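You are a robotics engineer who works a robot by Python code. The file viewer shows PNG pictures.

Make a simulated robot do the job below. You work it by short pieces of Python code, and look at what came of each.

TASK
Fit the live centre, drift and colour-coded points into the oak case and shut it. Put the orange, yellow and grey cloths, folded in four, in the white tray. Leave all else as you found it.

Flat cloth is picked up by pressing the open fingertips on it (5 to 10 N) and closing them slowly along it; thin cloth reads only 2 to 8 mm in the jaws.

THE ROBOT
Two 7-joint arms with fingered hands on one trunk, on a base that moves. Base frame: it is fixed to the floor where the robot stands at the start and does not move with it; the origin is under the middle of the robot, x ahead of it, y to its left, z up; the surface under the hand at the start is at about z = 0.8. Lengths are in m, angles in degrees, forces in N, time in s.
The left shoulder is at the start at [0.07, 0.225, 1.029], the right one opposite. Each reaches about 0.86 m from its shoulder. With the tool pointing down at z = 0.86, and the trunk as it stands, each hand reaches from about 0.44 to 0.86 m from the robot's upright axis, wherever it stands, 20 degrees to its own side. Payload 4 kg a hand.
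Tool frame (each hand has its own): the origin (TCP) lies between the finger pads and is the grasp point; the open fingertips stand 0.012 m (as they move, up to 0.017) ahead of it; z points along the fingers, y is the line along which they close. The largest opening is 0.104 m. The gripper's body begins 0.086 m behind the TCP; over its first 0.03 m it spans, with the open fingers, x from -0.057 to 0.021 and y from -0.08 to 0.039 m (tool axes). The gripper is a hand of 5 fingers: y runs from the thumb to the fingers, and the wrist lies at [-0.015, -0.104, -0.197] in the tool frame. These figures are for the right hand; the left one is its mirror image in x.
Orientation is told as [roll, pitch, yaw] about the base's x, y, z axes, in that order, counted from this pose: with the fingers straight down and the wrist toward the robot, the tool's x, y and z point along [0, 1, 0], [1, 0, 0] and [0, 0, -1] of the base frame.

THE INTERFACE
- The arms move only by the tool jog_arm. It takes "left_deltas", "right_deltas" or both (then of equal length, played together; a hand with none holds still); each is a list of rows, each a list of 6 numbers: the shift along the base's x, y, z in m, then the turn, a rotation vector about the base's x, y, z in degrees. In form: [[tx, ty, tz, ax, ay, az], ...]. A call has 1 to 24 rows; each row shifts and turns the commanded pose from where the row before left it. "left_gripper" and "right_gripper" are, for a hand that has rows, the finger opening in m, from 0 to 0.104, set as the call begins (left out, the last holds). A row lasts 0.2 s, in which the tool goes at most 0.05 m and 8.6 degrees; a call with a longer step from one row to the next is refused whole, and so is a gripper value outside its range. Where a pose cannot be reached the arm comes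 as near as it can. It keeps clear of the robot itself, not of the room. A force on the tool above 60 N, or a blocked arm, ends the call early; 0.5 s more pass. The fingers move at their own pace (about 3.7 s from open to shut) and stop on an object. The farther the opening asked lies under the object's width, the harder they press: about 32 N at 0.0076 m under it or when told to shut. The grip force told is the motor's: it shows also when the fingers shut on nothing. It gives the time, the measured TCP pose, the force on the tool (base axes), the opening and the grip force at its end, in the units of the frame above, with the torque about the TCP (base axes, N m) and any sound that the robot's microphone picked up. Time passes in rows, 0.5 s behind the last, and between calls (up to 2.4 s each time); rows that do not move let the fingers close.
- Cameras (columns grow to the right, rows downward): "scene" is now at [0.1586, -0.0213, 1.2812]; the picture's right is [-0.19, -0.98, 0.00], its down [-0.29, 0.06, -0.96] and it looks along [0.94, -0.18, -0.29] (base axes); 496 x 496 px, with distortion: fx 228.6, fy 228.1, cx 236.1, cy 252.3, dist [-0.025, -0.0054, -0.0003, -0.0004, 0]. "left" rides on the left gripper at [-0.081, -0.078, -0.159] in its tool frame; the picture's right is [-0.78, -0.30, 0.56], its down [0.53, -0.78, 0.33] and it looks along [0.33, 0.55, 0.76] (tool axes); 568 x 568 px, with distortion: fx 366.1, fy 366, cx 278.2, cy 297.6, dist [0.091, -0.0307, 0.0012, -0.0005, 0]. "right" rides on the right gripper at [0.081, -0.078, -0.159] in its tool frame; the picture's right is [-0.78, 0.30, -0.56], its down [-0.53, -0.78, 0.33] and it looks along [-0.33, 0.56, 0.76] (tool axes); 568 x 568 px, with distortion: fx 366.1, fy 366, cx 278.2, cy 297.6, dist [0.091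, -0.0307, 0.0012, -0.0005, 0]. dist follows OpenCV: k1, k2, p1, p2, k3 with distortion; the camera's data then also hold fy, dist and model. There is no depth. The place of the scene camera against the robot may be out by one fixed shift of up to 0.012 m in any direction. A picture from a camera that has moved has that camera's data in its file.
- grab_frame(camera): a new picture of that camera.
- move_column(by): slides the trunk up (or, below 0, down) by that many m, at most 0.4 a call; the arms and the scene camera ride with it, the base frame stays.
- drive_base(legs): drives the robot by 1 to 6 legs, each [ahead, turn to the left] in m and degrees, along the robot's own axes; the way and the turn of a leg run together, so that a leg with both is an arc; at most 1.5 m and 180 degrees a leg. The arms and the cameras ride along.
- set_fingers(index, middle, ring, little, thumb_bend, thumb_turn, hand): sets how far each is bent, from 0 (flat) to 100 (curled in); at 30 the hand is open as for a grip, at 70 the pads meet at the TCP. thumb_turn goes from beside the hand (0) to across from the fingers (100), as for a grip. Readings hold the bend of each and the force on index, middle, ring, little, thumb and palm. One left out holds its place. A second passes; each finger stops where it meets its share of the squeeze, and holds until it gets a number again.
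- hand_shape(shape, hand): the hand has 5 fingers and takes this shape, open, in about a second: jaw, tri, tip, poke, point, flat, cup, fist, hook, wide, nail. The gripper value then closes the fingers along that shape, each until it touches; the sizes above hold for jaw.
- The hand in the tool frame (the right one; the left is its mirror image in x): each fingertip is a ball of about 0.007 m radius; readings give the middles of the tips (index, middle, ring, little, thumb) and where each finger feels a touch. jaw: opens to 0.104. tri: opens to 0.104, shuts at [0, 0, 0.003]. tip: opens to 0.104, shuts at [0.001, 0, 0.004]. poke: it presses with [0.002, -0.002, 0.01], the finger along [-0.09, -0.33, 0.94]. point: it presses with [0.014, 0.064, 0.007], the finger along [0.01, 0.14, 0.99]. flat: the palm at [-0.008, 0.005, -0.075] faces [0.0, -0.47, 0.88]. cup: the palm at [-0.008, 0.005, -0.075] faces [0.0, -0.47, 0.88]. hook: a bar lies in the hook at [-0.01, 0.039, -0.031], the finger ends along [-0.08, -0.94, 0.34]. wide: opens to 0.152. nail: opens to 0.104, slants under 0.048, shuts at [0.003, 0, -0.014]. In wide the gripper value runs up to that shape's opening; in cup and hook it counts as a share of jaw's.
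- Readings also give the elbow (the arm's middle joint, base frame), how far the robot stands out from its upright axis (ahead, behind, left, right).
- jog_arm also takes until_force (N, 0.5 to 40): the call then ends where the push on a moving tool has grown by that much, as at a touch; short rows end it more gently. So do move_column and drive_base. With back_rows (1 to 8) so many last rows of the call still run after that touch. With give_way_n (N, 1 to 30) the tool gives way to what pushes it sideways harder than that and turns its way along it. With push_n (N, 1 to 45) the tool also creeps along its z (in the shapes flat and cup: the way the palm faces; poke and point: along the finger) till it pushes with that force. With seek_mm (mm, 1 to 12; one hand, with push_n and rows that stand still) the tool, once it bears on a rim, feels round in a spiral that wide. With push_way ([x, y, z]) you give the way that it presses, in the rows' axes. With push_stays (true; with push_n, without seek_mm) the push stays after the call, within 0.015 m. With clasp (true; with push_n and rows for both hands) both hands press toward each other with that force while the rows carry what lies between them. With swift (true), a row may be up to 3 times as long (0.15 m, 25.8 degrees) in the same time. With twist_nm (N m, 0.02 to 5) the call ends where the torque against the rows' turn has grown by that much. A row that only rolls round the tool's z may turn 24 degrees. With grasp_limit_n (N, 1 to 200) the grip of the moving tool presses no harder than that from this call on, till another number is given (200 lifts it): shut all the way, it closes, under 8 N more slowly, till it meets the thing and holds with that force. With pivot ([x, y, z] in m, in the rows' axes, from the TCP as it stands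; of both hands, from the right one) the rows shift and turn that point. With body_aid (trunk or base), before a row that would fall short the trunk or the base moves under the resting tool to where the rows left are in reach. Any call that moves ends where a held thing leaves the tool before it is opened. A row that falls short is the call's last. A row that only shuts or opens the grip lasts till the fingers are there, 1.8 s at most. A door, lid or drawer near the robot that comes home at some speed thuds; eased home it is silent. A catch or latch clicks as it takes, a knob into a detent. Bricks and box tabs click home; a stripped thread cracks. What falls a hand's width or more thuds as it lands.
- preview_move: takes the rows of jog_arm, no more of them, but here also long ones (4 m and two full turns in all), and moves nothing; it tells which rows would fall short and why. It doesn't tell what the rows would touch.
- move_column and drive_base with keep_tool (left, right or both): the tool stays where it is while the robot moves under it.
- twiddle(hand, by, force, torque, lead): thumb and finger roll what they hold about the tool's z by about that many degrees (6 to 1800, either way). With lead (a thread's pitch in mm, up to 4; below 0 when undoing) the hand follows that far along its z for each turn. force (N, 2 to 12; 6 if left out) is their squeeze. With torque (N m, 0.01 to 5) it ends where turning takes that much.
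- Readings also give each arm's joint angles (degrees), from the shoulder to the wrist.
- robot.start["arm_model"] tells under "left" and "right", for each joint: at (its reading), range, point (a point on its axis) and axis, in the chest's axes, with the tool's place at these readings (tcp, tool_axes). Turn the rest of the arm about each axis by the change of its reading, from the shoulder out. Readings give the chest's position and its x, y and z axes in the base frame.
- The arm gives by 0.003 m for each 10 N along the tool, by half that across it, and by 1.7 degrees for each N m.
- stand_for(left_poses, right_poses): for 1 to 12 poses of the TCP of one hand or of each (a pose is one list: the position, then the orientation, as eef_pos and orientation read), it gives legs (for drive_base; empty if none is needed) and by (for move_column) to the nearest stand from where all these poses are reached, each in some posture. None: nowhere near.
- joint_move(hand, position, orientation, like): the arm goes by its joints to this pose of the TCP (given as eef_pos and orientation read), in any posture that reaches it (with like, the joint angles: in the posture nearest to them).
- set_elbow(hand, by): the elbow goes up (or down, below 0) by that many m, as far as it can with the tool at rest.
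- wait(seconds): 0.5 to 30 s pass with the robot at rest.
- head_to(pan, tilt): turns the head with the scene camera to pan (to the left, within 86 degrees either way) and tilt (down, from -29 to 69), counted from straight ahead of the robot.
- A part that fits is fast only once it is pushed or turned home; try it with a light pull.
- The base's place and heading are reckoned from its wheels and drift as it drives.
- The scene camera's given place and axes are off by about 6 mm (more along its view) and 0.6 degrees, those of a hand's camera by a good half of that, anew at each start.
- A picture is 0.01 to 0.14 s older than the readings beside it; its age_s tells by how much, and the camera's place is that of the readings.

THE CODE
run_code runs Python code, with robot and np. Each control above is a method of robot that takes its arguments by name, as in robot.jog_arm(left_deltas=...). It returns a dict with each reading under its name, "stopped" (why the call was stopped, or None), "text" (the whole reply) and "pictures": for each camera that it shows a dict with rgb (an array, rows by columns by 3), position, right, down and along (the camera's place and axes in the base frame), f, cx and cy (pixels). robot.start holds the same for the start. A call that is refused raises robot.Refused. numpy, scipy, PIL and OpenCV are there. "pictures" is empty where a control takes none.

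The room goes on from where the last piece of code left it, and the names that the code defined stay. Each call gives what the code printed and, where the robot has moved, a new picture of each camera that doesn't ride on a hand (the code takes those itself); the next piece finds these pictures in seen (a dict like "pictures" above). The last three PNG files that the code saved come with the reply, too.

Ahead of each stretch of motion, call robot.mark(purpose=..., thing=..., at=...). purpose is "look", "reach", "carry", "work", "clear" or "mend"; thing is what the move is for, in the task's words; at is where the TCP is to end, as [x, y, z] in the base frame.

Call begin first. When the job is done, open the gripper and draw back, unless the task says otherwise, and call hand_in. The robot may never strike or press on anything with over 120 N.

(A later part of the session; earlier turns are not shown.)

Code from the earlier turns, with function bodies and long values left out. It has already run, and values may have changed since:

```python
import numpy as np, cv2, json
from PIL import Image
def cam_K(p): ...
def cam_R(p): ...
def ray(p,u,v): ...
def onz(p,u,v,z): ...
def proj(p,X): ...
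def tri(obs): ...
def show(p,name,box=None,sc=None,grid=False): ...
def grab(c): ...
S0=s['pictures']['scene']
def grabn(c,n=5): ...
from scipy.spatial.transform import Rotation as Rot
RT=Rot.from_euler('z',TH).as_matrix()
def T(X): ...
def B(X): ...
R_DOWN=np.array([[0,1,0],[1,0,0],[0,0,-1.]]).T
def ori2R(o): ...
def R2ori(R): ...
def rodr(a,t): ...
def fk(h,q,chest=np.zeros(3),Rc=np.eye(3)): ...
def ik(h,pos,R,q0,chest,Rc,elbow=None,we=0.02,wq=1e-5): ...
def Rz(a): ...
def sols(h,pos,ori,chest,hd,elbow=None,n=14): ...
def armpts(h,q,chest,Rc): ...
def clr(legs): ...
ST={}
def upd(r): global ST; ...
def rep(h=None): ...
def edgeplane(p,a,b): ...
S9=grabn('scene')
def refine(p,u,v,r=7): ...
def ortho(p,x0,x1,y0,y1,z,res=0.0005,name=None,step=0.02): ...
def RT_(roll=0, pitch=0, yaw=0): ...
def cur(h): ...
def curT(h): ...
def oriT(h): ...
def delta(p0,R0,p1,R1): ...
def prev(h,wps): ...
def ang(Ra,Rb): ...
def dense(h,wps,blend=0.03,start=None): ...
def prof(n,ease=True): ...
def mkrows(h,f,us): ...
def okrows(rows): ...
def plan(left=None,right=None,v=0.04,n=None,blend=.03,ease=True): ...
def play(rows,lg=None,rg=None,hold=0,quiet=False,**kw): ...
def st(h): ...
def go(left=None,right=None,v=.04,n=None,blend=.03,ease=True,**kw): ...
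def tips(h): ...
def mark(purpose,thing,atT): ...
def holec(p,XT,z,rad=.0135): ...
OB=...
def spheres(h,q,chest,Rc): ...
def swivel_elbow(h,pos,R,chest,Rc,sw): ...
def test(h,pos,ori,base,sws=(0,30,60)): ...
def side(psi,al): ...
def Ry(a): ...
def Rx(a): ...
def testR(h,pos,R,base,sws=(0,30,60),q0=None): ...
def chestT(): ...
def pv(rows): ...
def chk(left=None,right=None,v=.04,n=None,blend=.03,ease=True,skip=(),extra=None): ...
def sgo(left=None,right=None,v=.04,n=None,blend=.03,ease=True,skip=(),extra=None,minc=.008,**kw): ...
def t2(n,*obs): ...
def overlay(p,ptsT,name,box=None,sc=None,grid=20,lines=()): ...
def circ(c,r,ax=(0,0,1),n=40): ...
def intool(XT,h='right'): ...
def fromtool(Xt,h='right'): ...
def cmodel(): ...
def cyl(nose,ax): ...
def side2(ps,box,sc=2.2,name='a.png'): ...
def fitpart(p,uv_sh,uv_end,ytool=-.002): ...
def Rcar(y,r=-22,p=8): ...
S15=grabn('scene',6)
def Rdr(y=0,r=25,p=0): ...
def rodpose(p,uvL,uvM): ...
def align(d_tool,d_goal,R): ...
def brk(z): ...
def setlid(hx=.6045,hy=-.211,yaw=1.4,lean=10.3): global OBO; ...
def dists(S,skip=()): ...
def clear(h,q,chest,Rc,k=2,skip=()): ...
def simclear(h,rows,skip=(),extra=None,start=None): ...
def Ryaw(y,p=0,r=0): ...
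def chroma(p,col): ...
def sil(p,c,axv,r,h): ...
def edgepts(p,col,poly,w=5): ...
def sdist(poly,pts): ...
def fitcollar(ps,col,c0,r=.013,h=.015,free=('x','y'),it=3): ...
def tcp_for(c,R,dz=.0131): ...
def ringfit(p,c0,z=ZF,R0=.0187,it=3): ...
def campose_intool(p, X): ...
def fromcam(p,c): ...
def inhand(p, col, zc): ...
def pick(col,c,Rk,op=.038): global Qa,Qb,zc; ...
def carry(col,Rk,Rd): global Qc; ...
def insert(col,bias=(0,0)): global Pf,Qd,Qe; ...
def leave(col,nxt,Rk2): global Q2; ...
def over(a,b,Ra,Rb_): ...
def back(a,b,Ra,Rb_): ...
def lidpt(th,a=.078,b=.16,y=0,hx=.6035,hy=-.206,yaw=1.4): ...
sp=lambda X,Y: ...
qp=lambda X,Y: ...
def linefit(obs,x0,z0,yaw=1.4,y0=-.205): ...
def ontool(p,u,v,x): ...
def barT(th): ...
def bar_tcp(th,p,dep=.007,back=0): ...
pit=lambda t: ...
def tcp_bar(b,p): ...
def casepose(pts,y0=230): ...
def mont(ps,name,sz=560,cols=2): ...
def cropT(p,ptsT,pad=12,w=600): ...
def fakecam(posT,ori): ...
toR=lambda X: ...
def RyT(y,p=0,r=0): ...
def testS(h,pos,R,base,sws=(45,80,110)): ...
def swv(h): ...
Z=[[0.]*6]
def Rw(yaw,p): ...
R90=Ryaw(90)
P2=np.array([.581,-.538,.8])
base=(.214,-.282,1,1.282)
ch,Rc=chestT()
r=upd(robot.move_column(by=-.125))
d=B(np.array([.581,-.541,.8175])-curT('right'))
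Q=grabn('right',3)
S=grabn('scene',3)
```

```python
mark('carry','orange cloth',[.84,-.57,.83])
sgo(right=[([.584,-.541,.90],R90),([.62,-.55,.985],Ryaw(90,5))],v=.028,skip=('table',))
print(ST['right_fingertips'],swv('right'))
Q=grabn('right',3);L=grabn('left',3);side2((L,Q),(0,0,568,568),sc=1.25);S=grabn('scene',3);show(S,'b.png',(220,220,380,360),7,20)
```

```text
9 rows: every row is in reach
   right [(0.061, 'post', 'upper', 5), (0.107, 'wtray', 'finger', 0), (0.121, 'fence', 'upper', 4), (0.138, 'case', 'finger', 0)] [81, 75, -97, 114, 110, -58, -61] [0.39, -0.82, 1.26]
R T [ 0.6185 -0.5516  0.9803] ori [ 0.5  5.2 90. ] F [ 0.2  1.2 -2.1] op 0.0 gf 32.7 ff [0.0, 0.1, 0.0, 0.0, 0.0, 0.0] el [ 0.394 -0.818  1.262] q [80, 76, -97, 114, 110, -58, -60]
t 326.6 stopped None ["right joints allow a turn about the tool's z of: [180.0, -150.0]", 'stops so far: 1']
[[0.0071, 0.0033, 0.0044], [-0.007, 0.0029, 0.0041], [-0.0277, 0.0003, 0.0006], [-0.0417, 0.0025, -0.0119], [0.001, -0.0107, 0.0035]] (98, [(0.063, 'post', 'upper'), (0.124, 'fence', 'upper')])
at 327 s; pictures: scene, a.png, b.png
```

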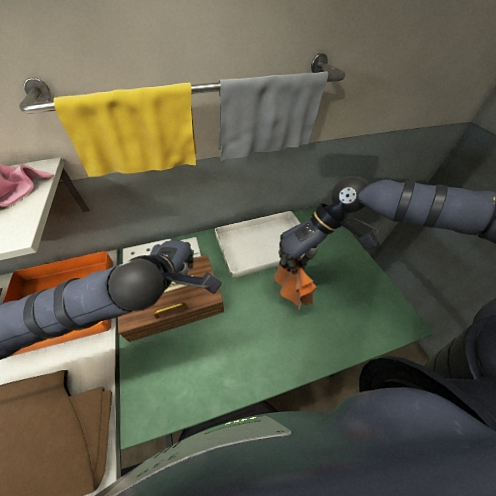

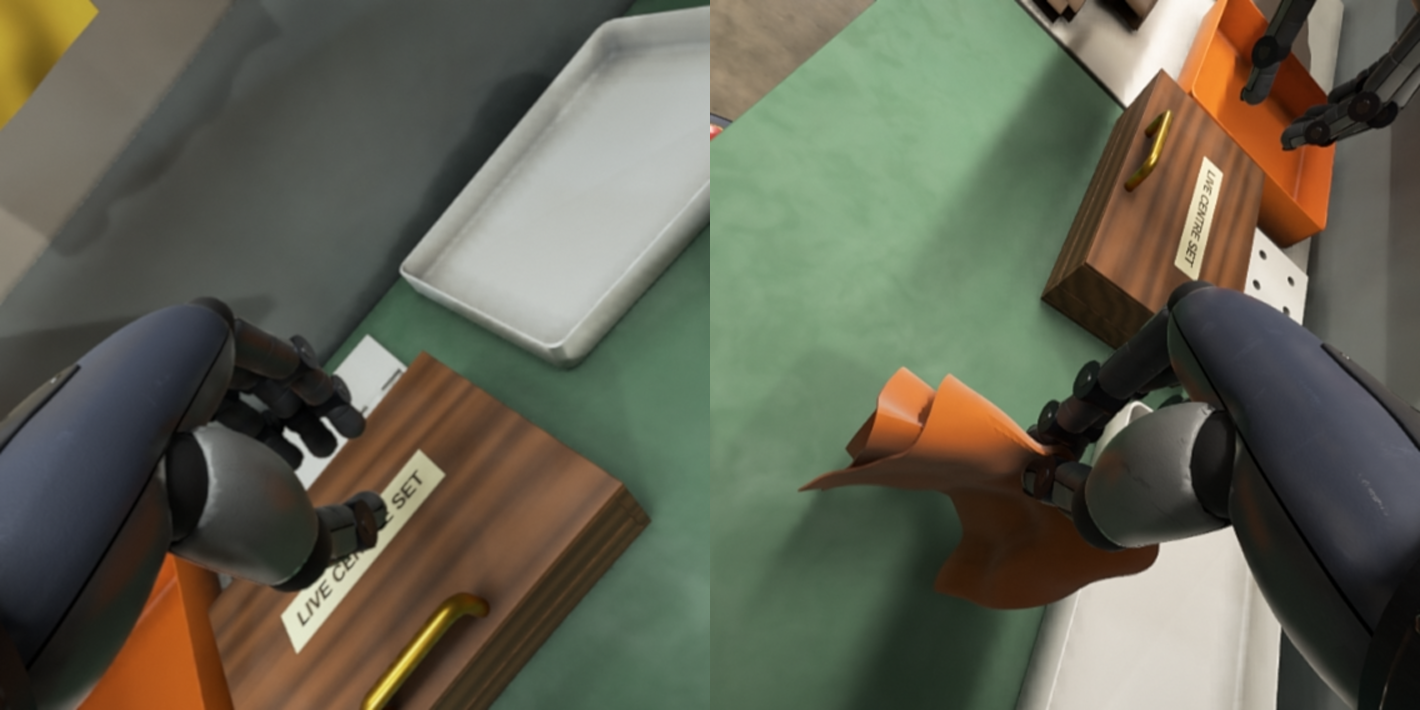

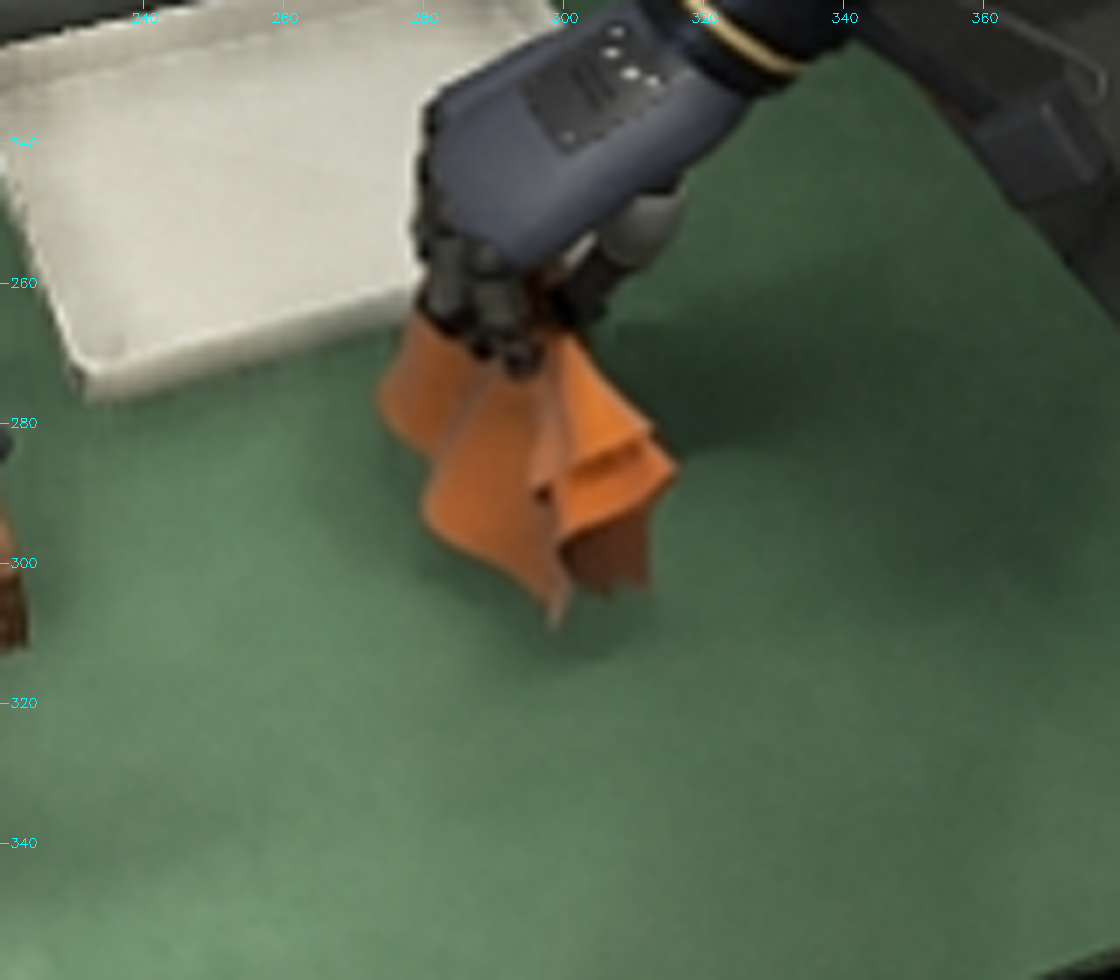

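```python
W=[([.72,-.62,1.005],Ryaw(90,12)),([.835,-.675,1.0],Ryaw(90,18)),([.84,-.68,.96],Ryaw(90,20)),([.842,-.63,.905],Ryaw(90,26)),([.844,-.56,.855],Ryaw(90,32)),([.845,-.505,.832],Ryaw(90,35))]
mark('carry','orange cloth',[.845,-.505,.832])
sgo(right=W[:3],v=.035,blend=.03,skip=('table','wtray'))
S1_=grabn('scene',2)
sgo(right=W[3:],v=.03,blend=.03,skip=('table','wtray'))
print(ST['right_fingertips'],swv('right'))
Q=grabn('right',3);L=grabn('left',3);side2((L,Q),(0,0,568,568),sc=1.25);S=grabn('scene',3);side2((S1_,S),(200,180,340,300),sc=5,name='b.png')
```

```text
10 rows: every row is in reach
   right [(-0.025, 'cloths', 'fore', 9), (0.058, 'rail', 'fore', 7), (0.066, 'post', 'upper', 0), (0.106, 'wall', 'hand', 9)] [82, 41, -95, 42, 111, -78, -91] [0.55, -0.7, 1.24]
Traceback (most recent call last):
  File "code150", line 3, in <module>
    sgo(right=W[:3],v=.035,blend=.03,skip=('table','wtray'))
    ~~~^^^^^^^^^^^^^^^^^^^^^^^^^^^^^^^^^^^^^^^^^^^^^^^^^^^^^
  File "code31", line 40, in sgo
    if not ok or m<minc: raise RuntimeError('not played')
                         ^^^^^^^^^^^^^^^^^^^^^^^^^^^^^^^^
RuntimeError: not played
at 328 s; pictures: scene
```

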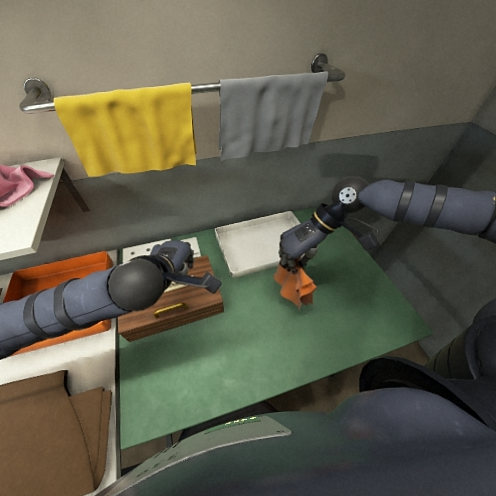

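```python
def Rl(yaw,p,lean): return RT@Ry(-lean)@Rz(yaw)@Ry(p)@R_DOWN
W=[([.72,-.62,1.005],Rl(90,12,10)),([.835,-.675,1.0],Rl(90,18,16)),([.84,-.68,.96],Rl(90,20,16)),([.842,-.63,.905],Rl(90,26,12)),([.844,-.56,.855],Rl(90,32,6)),([.845,-.505,.832],Rl(90,35,0))]
sgo(right=W[:3],v=.035,blend=.03,skip=('table','wtray'))
S1_=grabn('scene',2)
sgo(right=W[3:],v=.03,blend=.03,skip=('table','wtray'))
print(ST['right_fingertips'],swv('right'))
Q=grabn('right',3);L=grabn('left',3);side2((L,Q),(0,0,568,568),sc=1.25);S=grabn('scene',3);side2((S1_,S),(200,180,340,300),sc=5,name='b.png')
```

```text
10 rows: every row is in reach
   right [(0.031, 'cloths', 'hand', 8), (0.064, 'post', 'upper', 0), (0.097, 'rail', 'fore', 7), (0.118, 'wall', 'finger', 9)] [81, 55, -94, 67, 105, -58, -85] [0.5, -0.76, 1.25]
R T [ 0.8396 -0.679   0.9597] ori [-17.2  19.3  84.3] F [-0.7  1.   0. ] op 0.0 gf 32.0 ff [0.0, 0.1, 0.1, 0.1, 0.0, 0.0] el [ 0.495 -0.762  1.248] q [81, 55, -95, 68, 105, -58, -84]
t 330.2 stopped None ["right joints allow a turn about the tool's z of: [40.0, -110.0]", 'stops so far: 1']
9 rows: every row is in reach
   right [(0.027, 'cloths', 'fore', 2), (0.074, 'case', 'hand', 8), (0.097, 'post', 'upper', 0), (0.101, 'wall', 'hand', 8)] [73, 17, -104, 39, 96, -64, -66] [0.6, -0.58, 1.18]
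R T [ 0.8453 -0.5052  0.8324] ori [-0.2 35.  89.9] F [ 0.2  1.7 -0.7] op 0.0 gf 31.7 ff [0.1, 0.1, 0.0, 0.0, 0.0, 0.0] el [ 0.595 -0.579  1.181] q [73, 17, -103, 40, 95, -65, -66]
t 332.9 stopped None ["right joints allow a turn about the tool's z of: [160.0, -10.0]", 'stops so far: 1']
[[0.0071, 0.0033, 0.0044], [-0.007, 0.0029, 0.0041], [-0.0277, 0.0003, 0.0006], [-0.0417, 0.0025, -0.0119], [0.0004, -0.0101, 0.0034]] (102, [(0.016, 'wtray', 'hand'), (0.058, 'cloths', 'fore')])
at 333 s; pictures: scene, a.png, b.png
```

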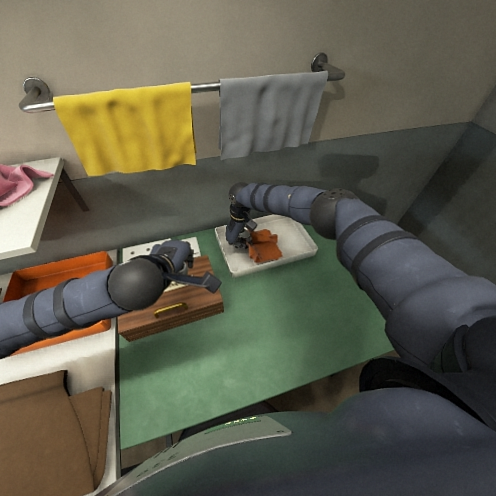

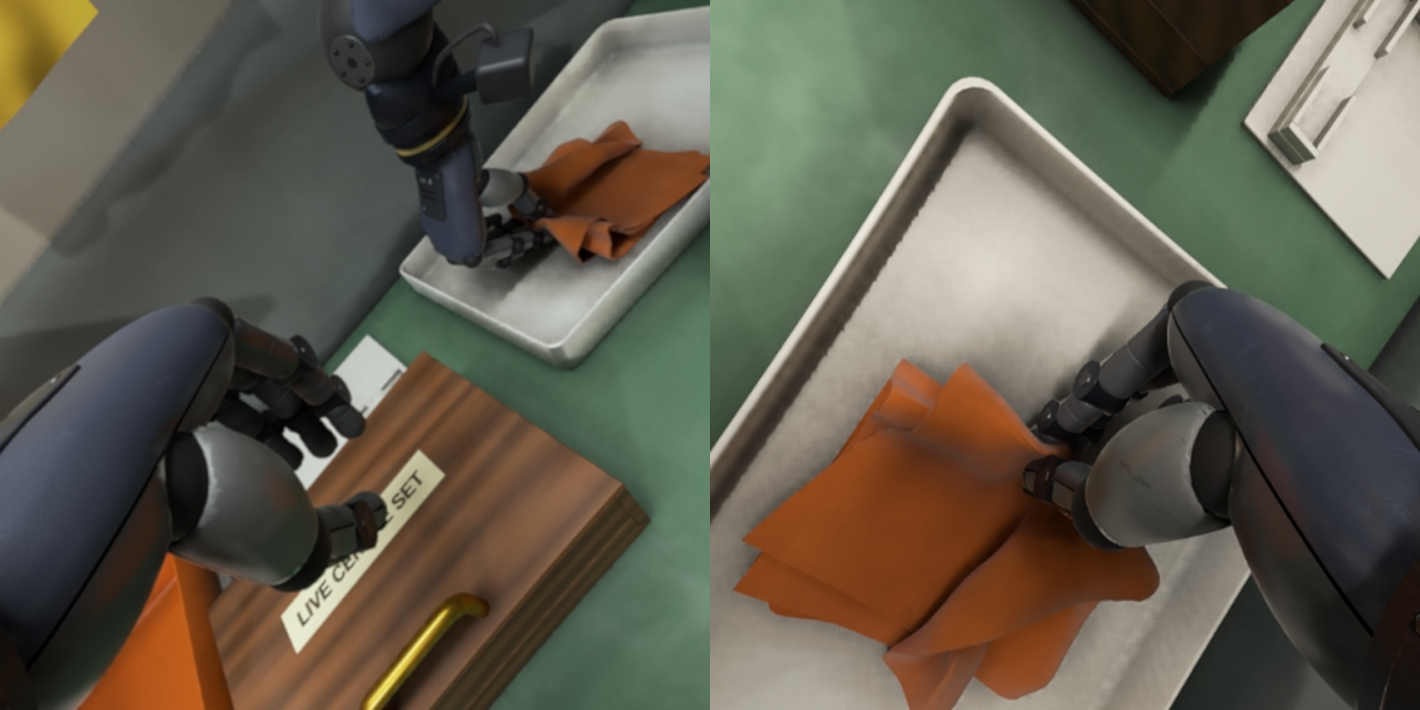

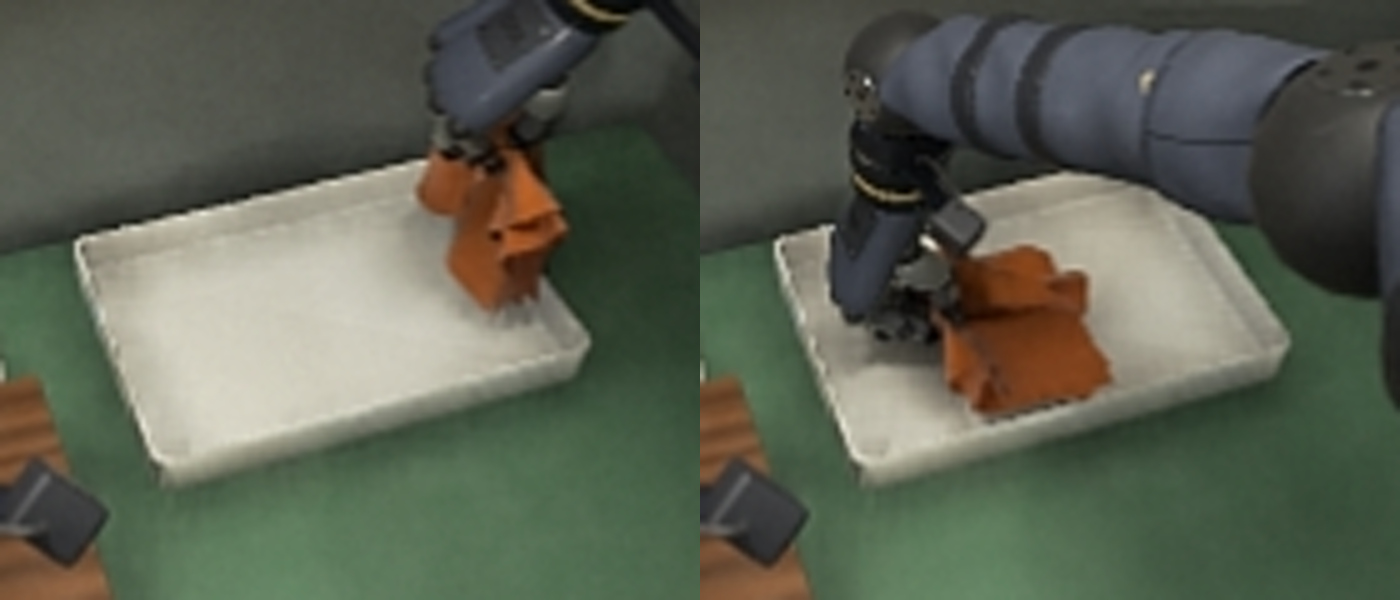

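```python
ortho(Q,.74,.96,-.68,-.44,.815,.0003,'a.png',.02);ortho(L,.74,.96,-.68,-.44,.815,.0003,'b.png',.02);ortho(S,.74,.96,-.68,-.44,.815,.0003,'c.png',.02)
Image.fromarray(np.hstack([np.array(Image.open(n)) for n in ('a.png','b.png')])).save('a.png')
show(Q,'b.png',(0,260,400,568),3)
```

```text
at 333 s; pictures: c.png, a.png, b.png
```

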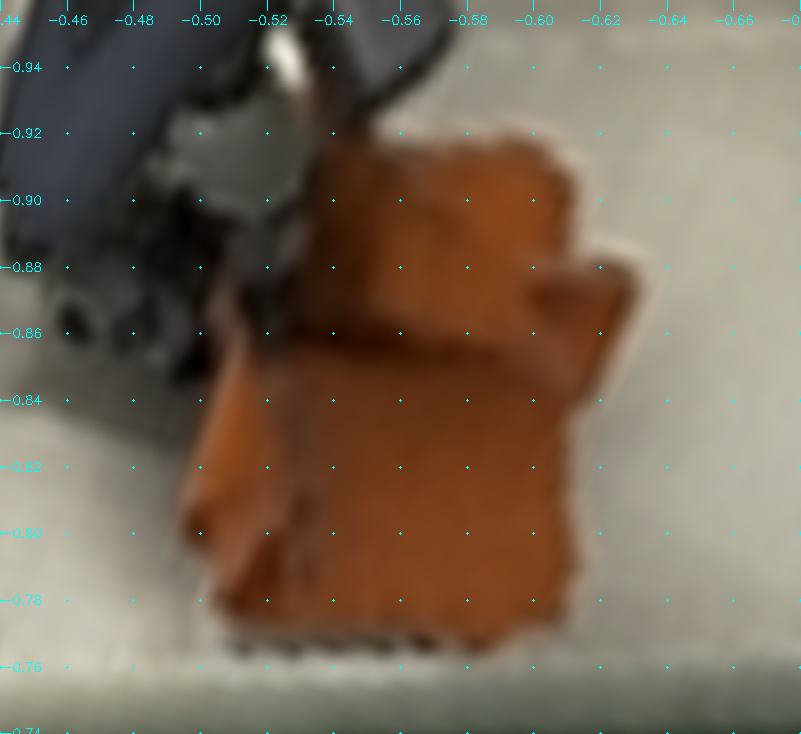

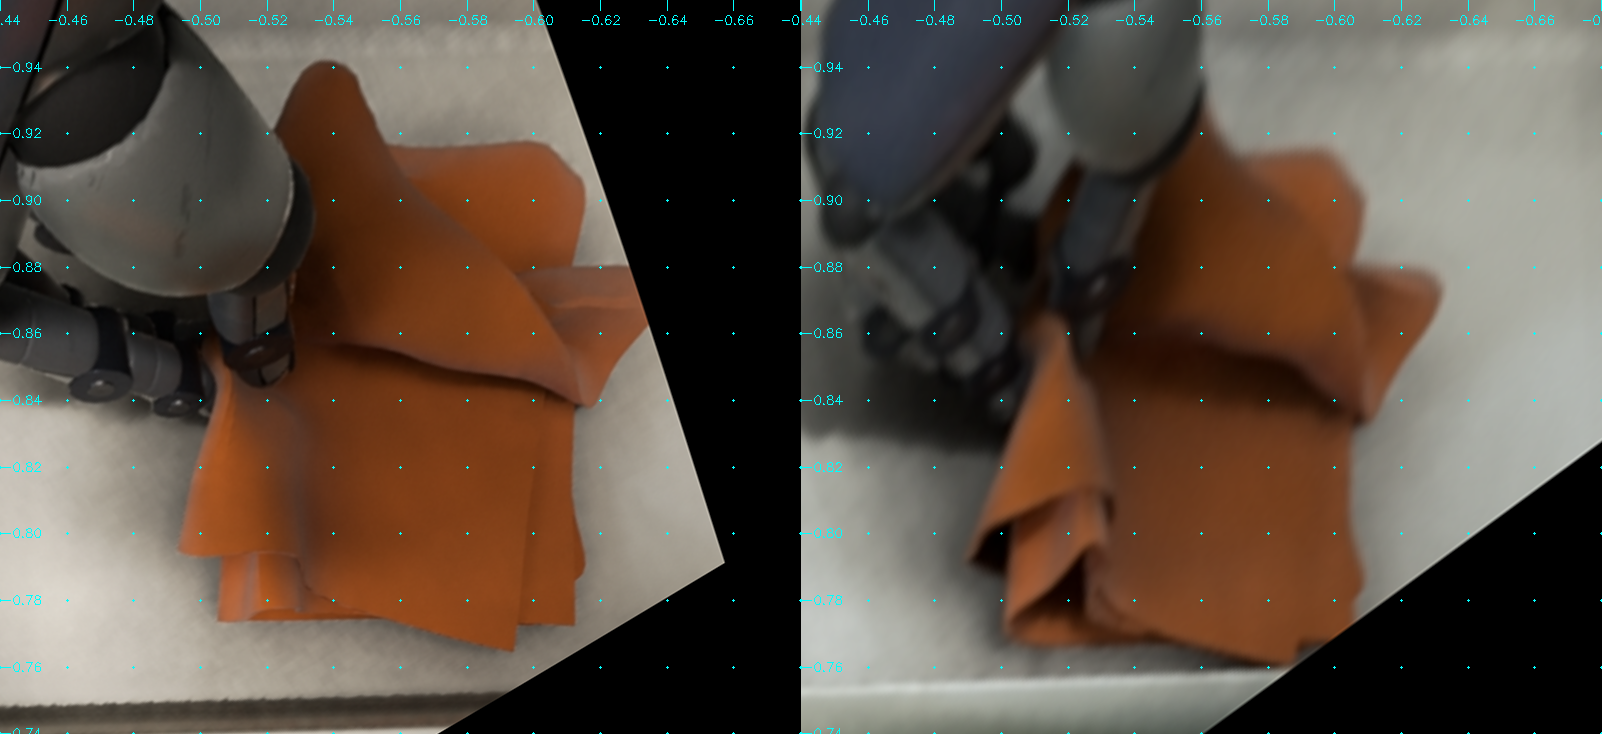

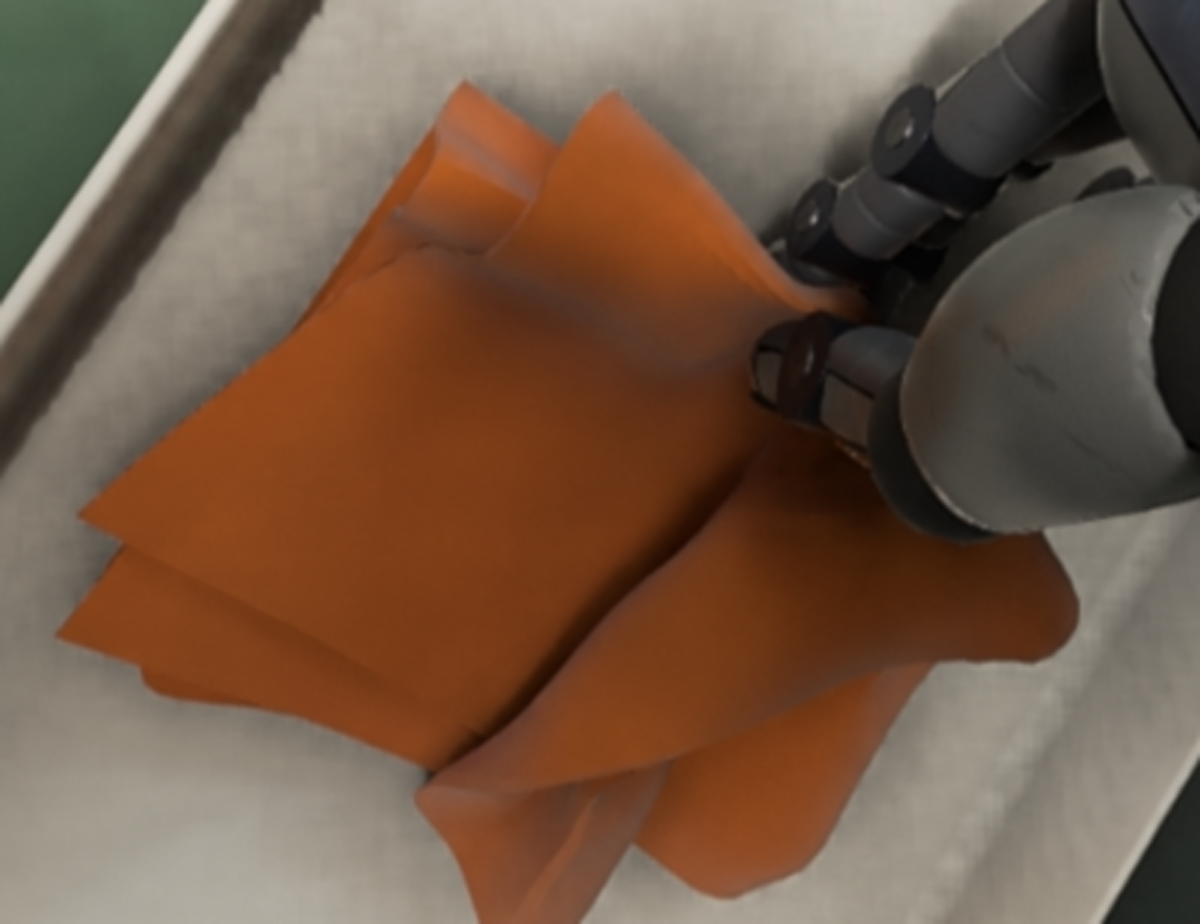

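```python
mark('clear','orange cloth',[.80,-.47,.93])
play({'right':Z*4},rg=.025,quiet=True)
sgo(right=[([.845,-.485,.85],Rl(90,30,0)),([.82,-.49,.92],Rl(90,20,10))],v=.025,blend=.02,skip=('table','wtray'))
Q=grabn('right',3);L=grabn('left',3);S=grabn('scene',3)
ortho(Q,.74,.96,-.68,-.44,.812,.0003,'a.png',.02);ortho(L,.74,.96,-.68,-.44,.812,.0003,'b.png',.02)
Image.fromarray(np.hstack([np.array(Image.open(n)) for n in ('a.png','b.png')])).save('a.png')
side2((L,Q),(0,0,568,568),sc=1.25,name='b.png')
```

```text
6 rows: every row is in reach
   right [(0.026, 'cloths', 'fore', 3), (0.071, 'case', 'hand', 0), (0.101, 'wall', 'hand', 0), (0.106, 'post', 'upper', 5)] [79, 39, -98, 76, 94, -56, -56] [0.55, -0.69, 1.23]
R T [ 0.82   -0.4903  0.9203] ori [-10.6  19.7  86.2] F [-0.5  0.7 -0.9] op 0.0259 gf 0.1 ff [0.1, 0.0, 0.0, 0.0, 0.0, 0.1] el [ 0.555 -0.694  1.232] q [80, 39, -99, 76, 94, -55, -55]
t 336.4 stopped None ["right joints allow a turn about the tool's z of: [210.0, -120.0]", 'stops so far: 1']
at 336 s; pictures: scene, a.png, b.png
```

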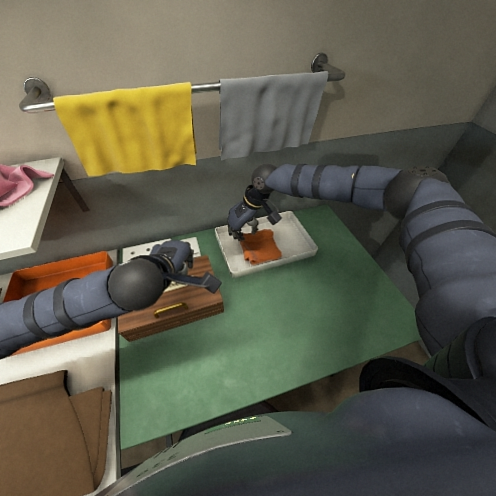

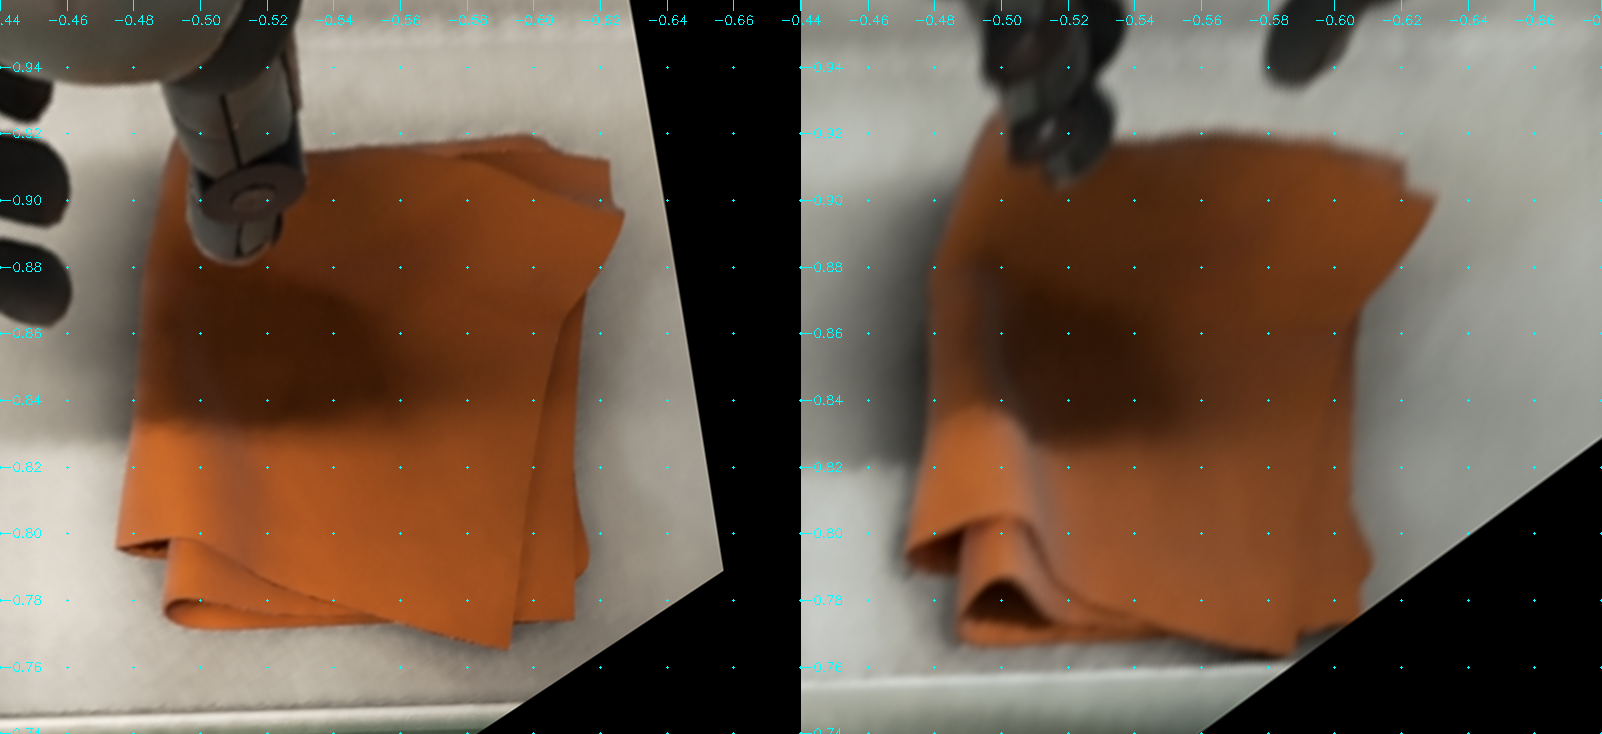

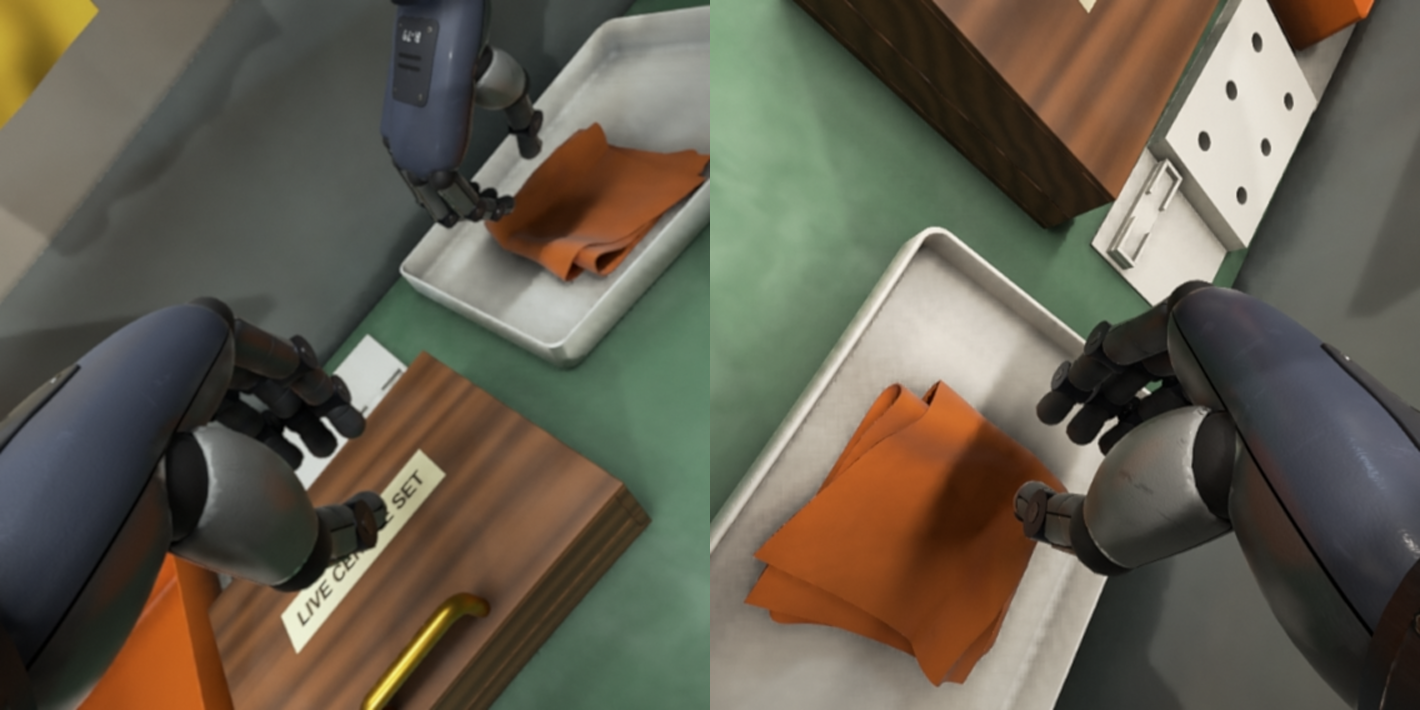

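```python
Q=grabn('right',8);show(Q,'a.png',(10,290,300,568),4,20)
S=grabn('scene',6);show(S,'b.png',(10,40,360,190),4,20)
print(T(np.array(S['position'])))
def onx(p,u,v,x):
    o,d=ray(p,u,v);o=T(o);d=RT.T@d;return o+d*(x-o[0])/d[0]
```

```text
[ 0.3468 -0.3061  1.4715]
at 336 s; pictures: a.png, b.png
```

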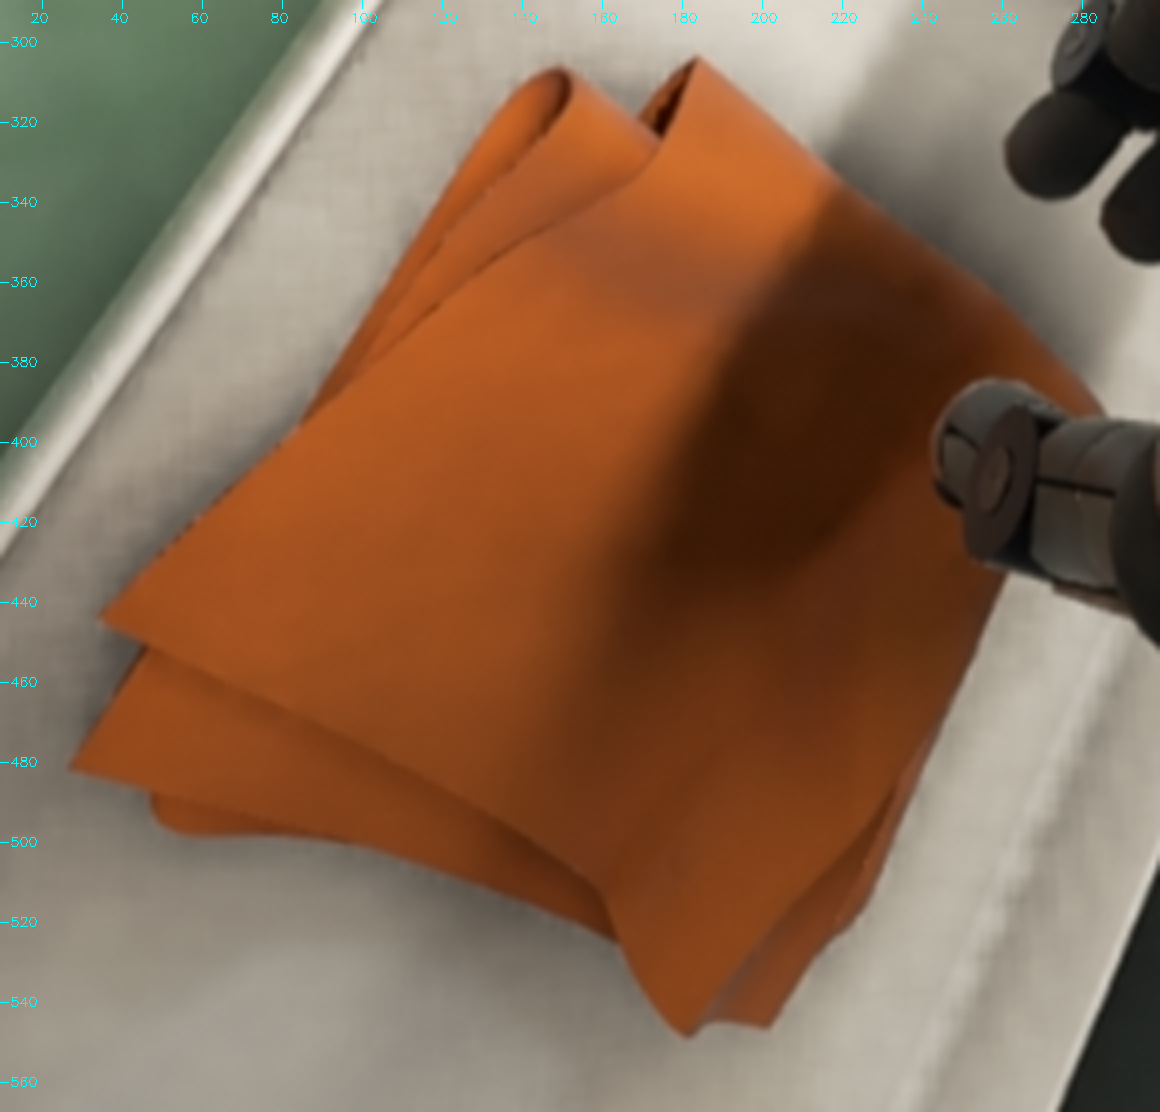

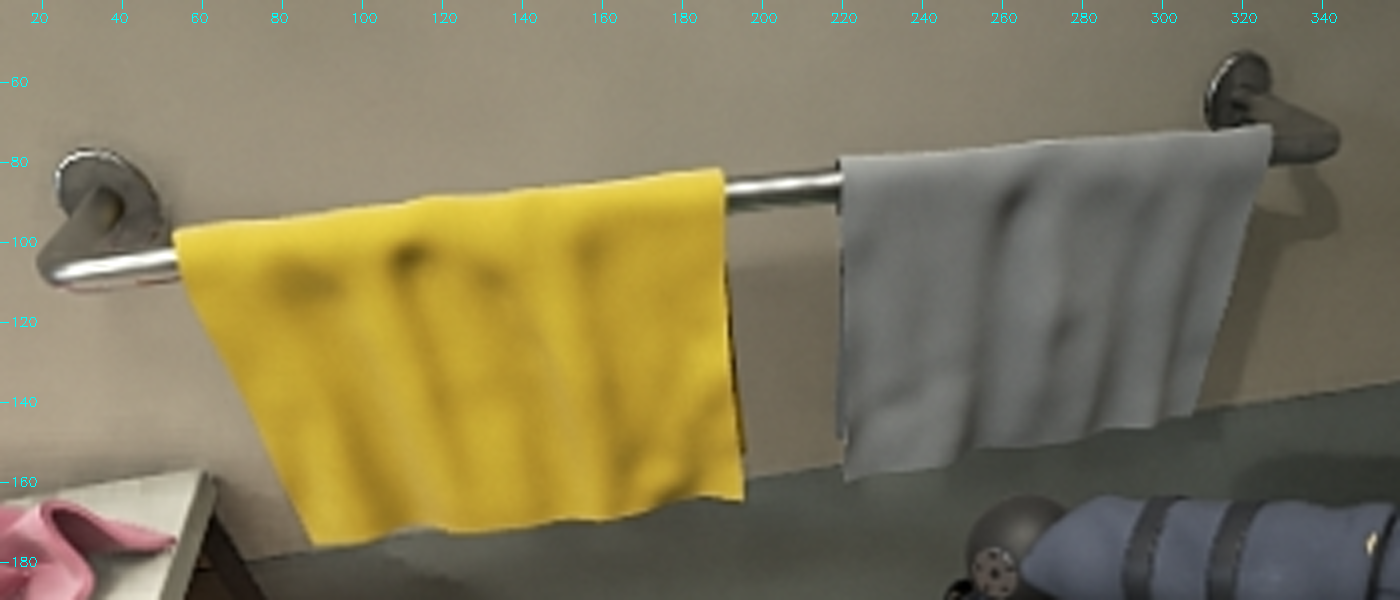

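```python
px=lambda X,Y:(10+(X+.5)/4-.5,40+(Y+.5)/4-.5)
for n,X,Y,x in (('yTL',175,232,.897),('yTR',722,170,.897),('gTL',838,160,.897),('gTR',1271,126,.897),('rail gap top',780,176,.897),('rail gap bot',780,206,.897),('rail left top',130,252,.897),('rail left bot',130,288,.897),('yBL',315,547,.885),('yBR',743,500,.885),('gBL',846,482,.885),('gBR',1192,414,.885),('gBLback',838,437,.905)):
    print(n,onx(S,*px(X,Y),x))
print(S9['position'],S15['position'],S0['position'])
show(L,'a.png',None,1)
```

```text
yTL [ 0.897  -0.1226  1.3276]
yTR [ 0.897  -0.3768  1.3266]
gTL [ 0.897  -0.4367  1.3261]
gTR [ 0.897  -0.6903  1.3256]
rail gap top [ 0.897  -0.4059  1.3216]
rail gap bot [ 0.897  -0.4045  1.3082]
rail left top [ 0.897  -0.1     1.3223]
rail left bot [ 0.897  -0.0917  1.3077]
yBL [ 0.885  -0.1128  1.1692]
yBR [ 0.885  -0.3615  1.1535]
gBL [ 0.885  -0.429   1.1544]
gBR [ 0.885  -0.6756  1.1647]
gBLback [ 0.905  -0.4299  1.1745]
[ 0.3403 -0.2388  1.5252] [ 0.3411 -0.2382  1.4097] [ 0.1586 -0.0213  1.2812]
at 336 s; pictures: a.png
```

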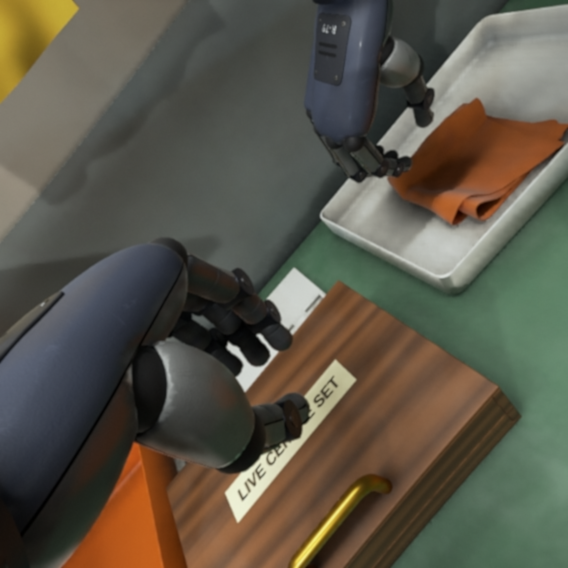

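```python
OB['rail']=([.887,-.77,1.305],[.907,-.05,1.328]);OB['cloths']=([.872,-.70,1.15],[.925,-.11,1.31])
OB['rbrL']=([.887,-.075,1.30],[1.01,-.045,1.33]);OB['rbrR']=([.887,-.785,1.30],[1.01,-.745,1.33])
ch,Rc=chestT()
for h in ('left','right'): print(clear(h,np.array(ST[h+'_joint angles']),ch+[0,0,.125],Rc,k=3))
mark('reach','yellow cloth',[.897,-.347,1.32])
r=upd(robot.move_column(by=.125));print(r['stopped']);st('left');st('right')
RLr,RRr=Rw(-17,-15),Rw(17,-15)
WL=[([.75,-.19,1.37],Rw(-18,-12)),([.878,-.153,1.385],RLr)]
WR=[([.77,-.46,1.12],Rl(70,10,12)),([.76,-.38,1.33],Rw(30,-15)),([.80,-.35,1.39],RRr),([.878,-.347,1.385],RRr)]
rows,ok,m=chk(left=WL,right=WR,v=.048,blend=.04)
```

```text
[(0.094, 'shelf', 'upper'), (0.18, 'cloths', 'hand'), (0.209, 'rail', 'hand')]
[(0.014, 'cloths', 'hand'), (0.059, 'rail', 'fore'), (0.106, 'post', 'upper')]
None
L T [ 0.6605 -0.2801  1.1396] ori [  0.4 -10.  -20.1] F [-1.  -0.4  0.9] op 0.0241 gf 0.0 ff [0.0, 0.0, 0.0, 0.0, 0.0, 0.0] el [0.536 0.084 1.251] q [58, 28, -78, 128, 20, -88, 68]
R T [ 0.8198 -0.4903  1.0441] ori [-10.4  19.8  86.3] F [-0.3  1.8 -0.8] op 0.0259 gf 0.1 ff [0.1, 0.0, 0.0, 0.1, 0.0, 0.0] el [ 0.556 -0.693  1.36 ] q [81, 39, -101, 76, 95, -54, -56]
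13 rows: every row is in reach
   left [(0.048, 'rail', 'finger', 12), (0.06, 'cloths', 'finger', 12), (0.076, 'rbrL', 'finger', 12), (0.085, 'wall', 'finger', 12)] [85, 30, -56, 90, 52, -80, 31] [0.57, 0.1, 1.39]
   right [(0.018, 'cloths', 'hand', 0), (0.048, 'rail', 'finger', 12), (0.085, 'wall', 'finger', 12), (0.097, 'post', 'upper', 4)] [104, 30, -85, 90, 63, -68, 47] [0.58, -0.65, 1.48]
at 338 s; pictures: scene
```

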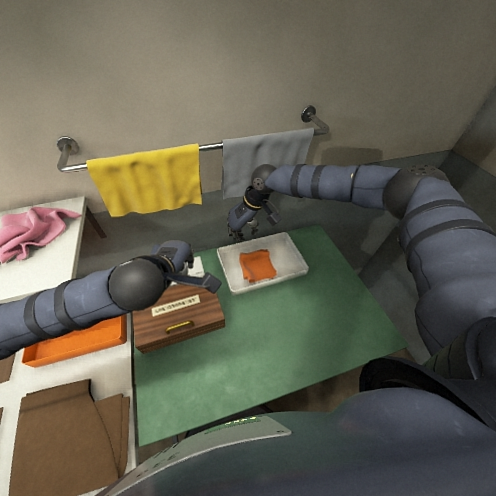

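```python
def handsph(h,p,R):
    sx=1 if h=='right' else -1;ft=np.array(ST[h+'_fingertips'])
    V=[((-.015,-.104,-.197),.045),((-.015,-.07,-.15),.036),((-.017,-.035,-.11),.04),((-.017,0,-.085),.04),((.081,-.082,-.165),.028),((.04,-.08,-.16),.012)]
    P=[(*(p+R@(np.array(v)*[sx,1,1])),r) for v,r in V]+[(*(p+R@f),.008) for f in ft]+[(*(p+R@np.array([f[0],f[1]+np.sign(f[1]+1e-4)*.02,-.035])),.011) for f in ft]
    return np.array(P)
def handgap(rows):
    s={h:list(cur(h)) for h in ('left','right')};o=[]
    for i in range(len(next(iter(rows.values())))):
        for h in rows:
            rw=rows[h][i];s[h]=[s[h][0]+np.array(rw[:3]),Rot.from_rotvec(rw[3:],degrees=True).as_matrix()@s[h][1]]
        a,b=handsph('left',*s['left']),handsph('right',*s['right'])
        o.append((np.linalg.norm(a[:,None,:3]-b[None,:,:3],axis=2)-a[:,None,3]-b[None,:,3]).min())
    return round(float(min(o)),3),int(np.argmin(o))
print(handgap(rows));assert handgap(rows)[0]>.015
play(rows,lg=.042,rg=.042)
Q=grabn('right',4);L=grabn('left',4);S=grabn('scene',4);show(L,'a.png',None,2,40);show(Q,'b.png',None,2,40)
```

```text
(0.026, 10)
L T [ 0.8778 -0.1524  1.3853] ori [  4.2 -14.2 -17.6] F [-1.4  1.   0.8] op 0.0425 gf 0.1 ff [0.0, 0.0, 0.1, 0.0, 0.0, 0.1] el [0.57  0.101 1.39 ] q [85, 30, -55, 90, 52, -81, 30]
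R T [ 0.8785 -0.3461  1.3862] ori [ -4.7 -14.4  17.9] F [-0.8  0.5  1.3] op 0.0418 gf 0.1 ff [0.1, 0.0, 0.1, 0.1, 0.0, 0.0] el [ 0.575 -0.65   1.485] q [105, 30, -86, 89, 64, -68, 47]
t 341.6 stopped None ["left joints allow a turn about the tool's z of: [100.0, -130.0]", "right joints allow a turn about the tool's z of: [120.0, -100.0]", 'stops so far: 1']
at 342 s; pictures: scene, a.png, b.png
```

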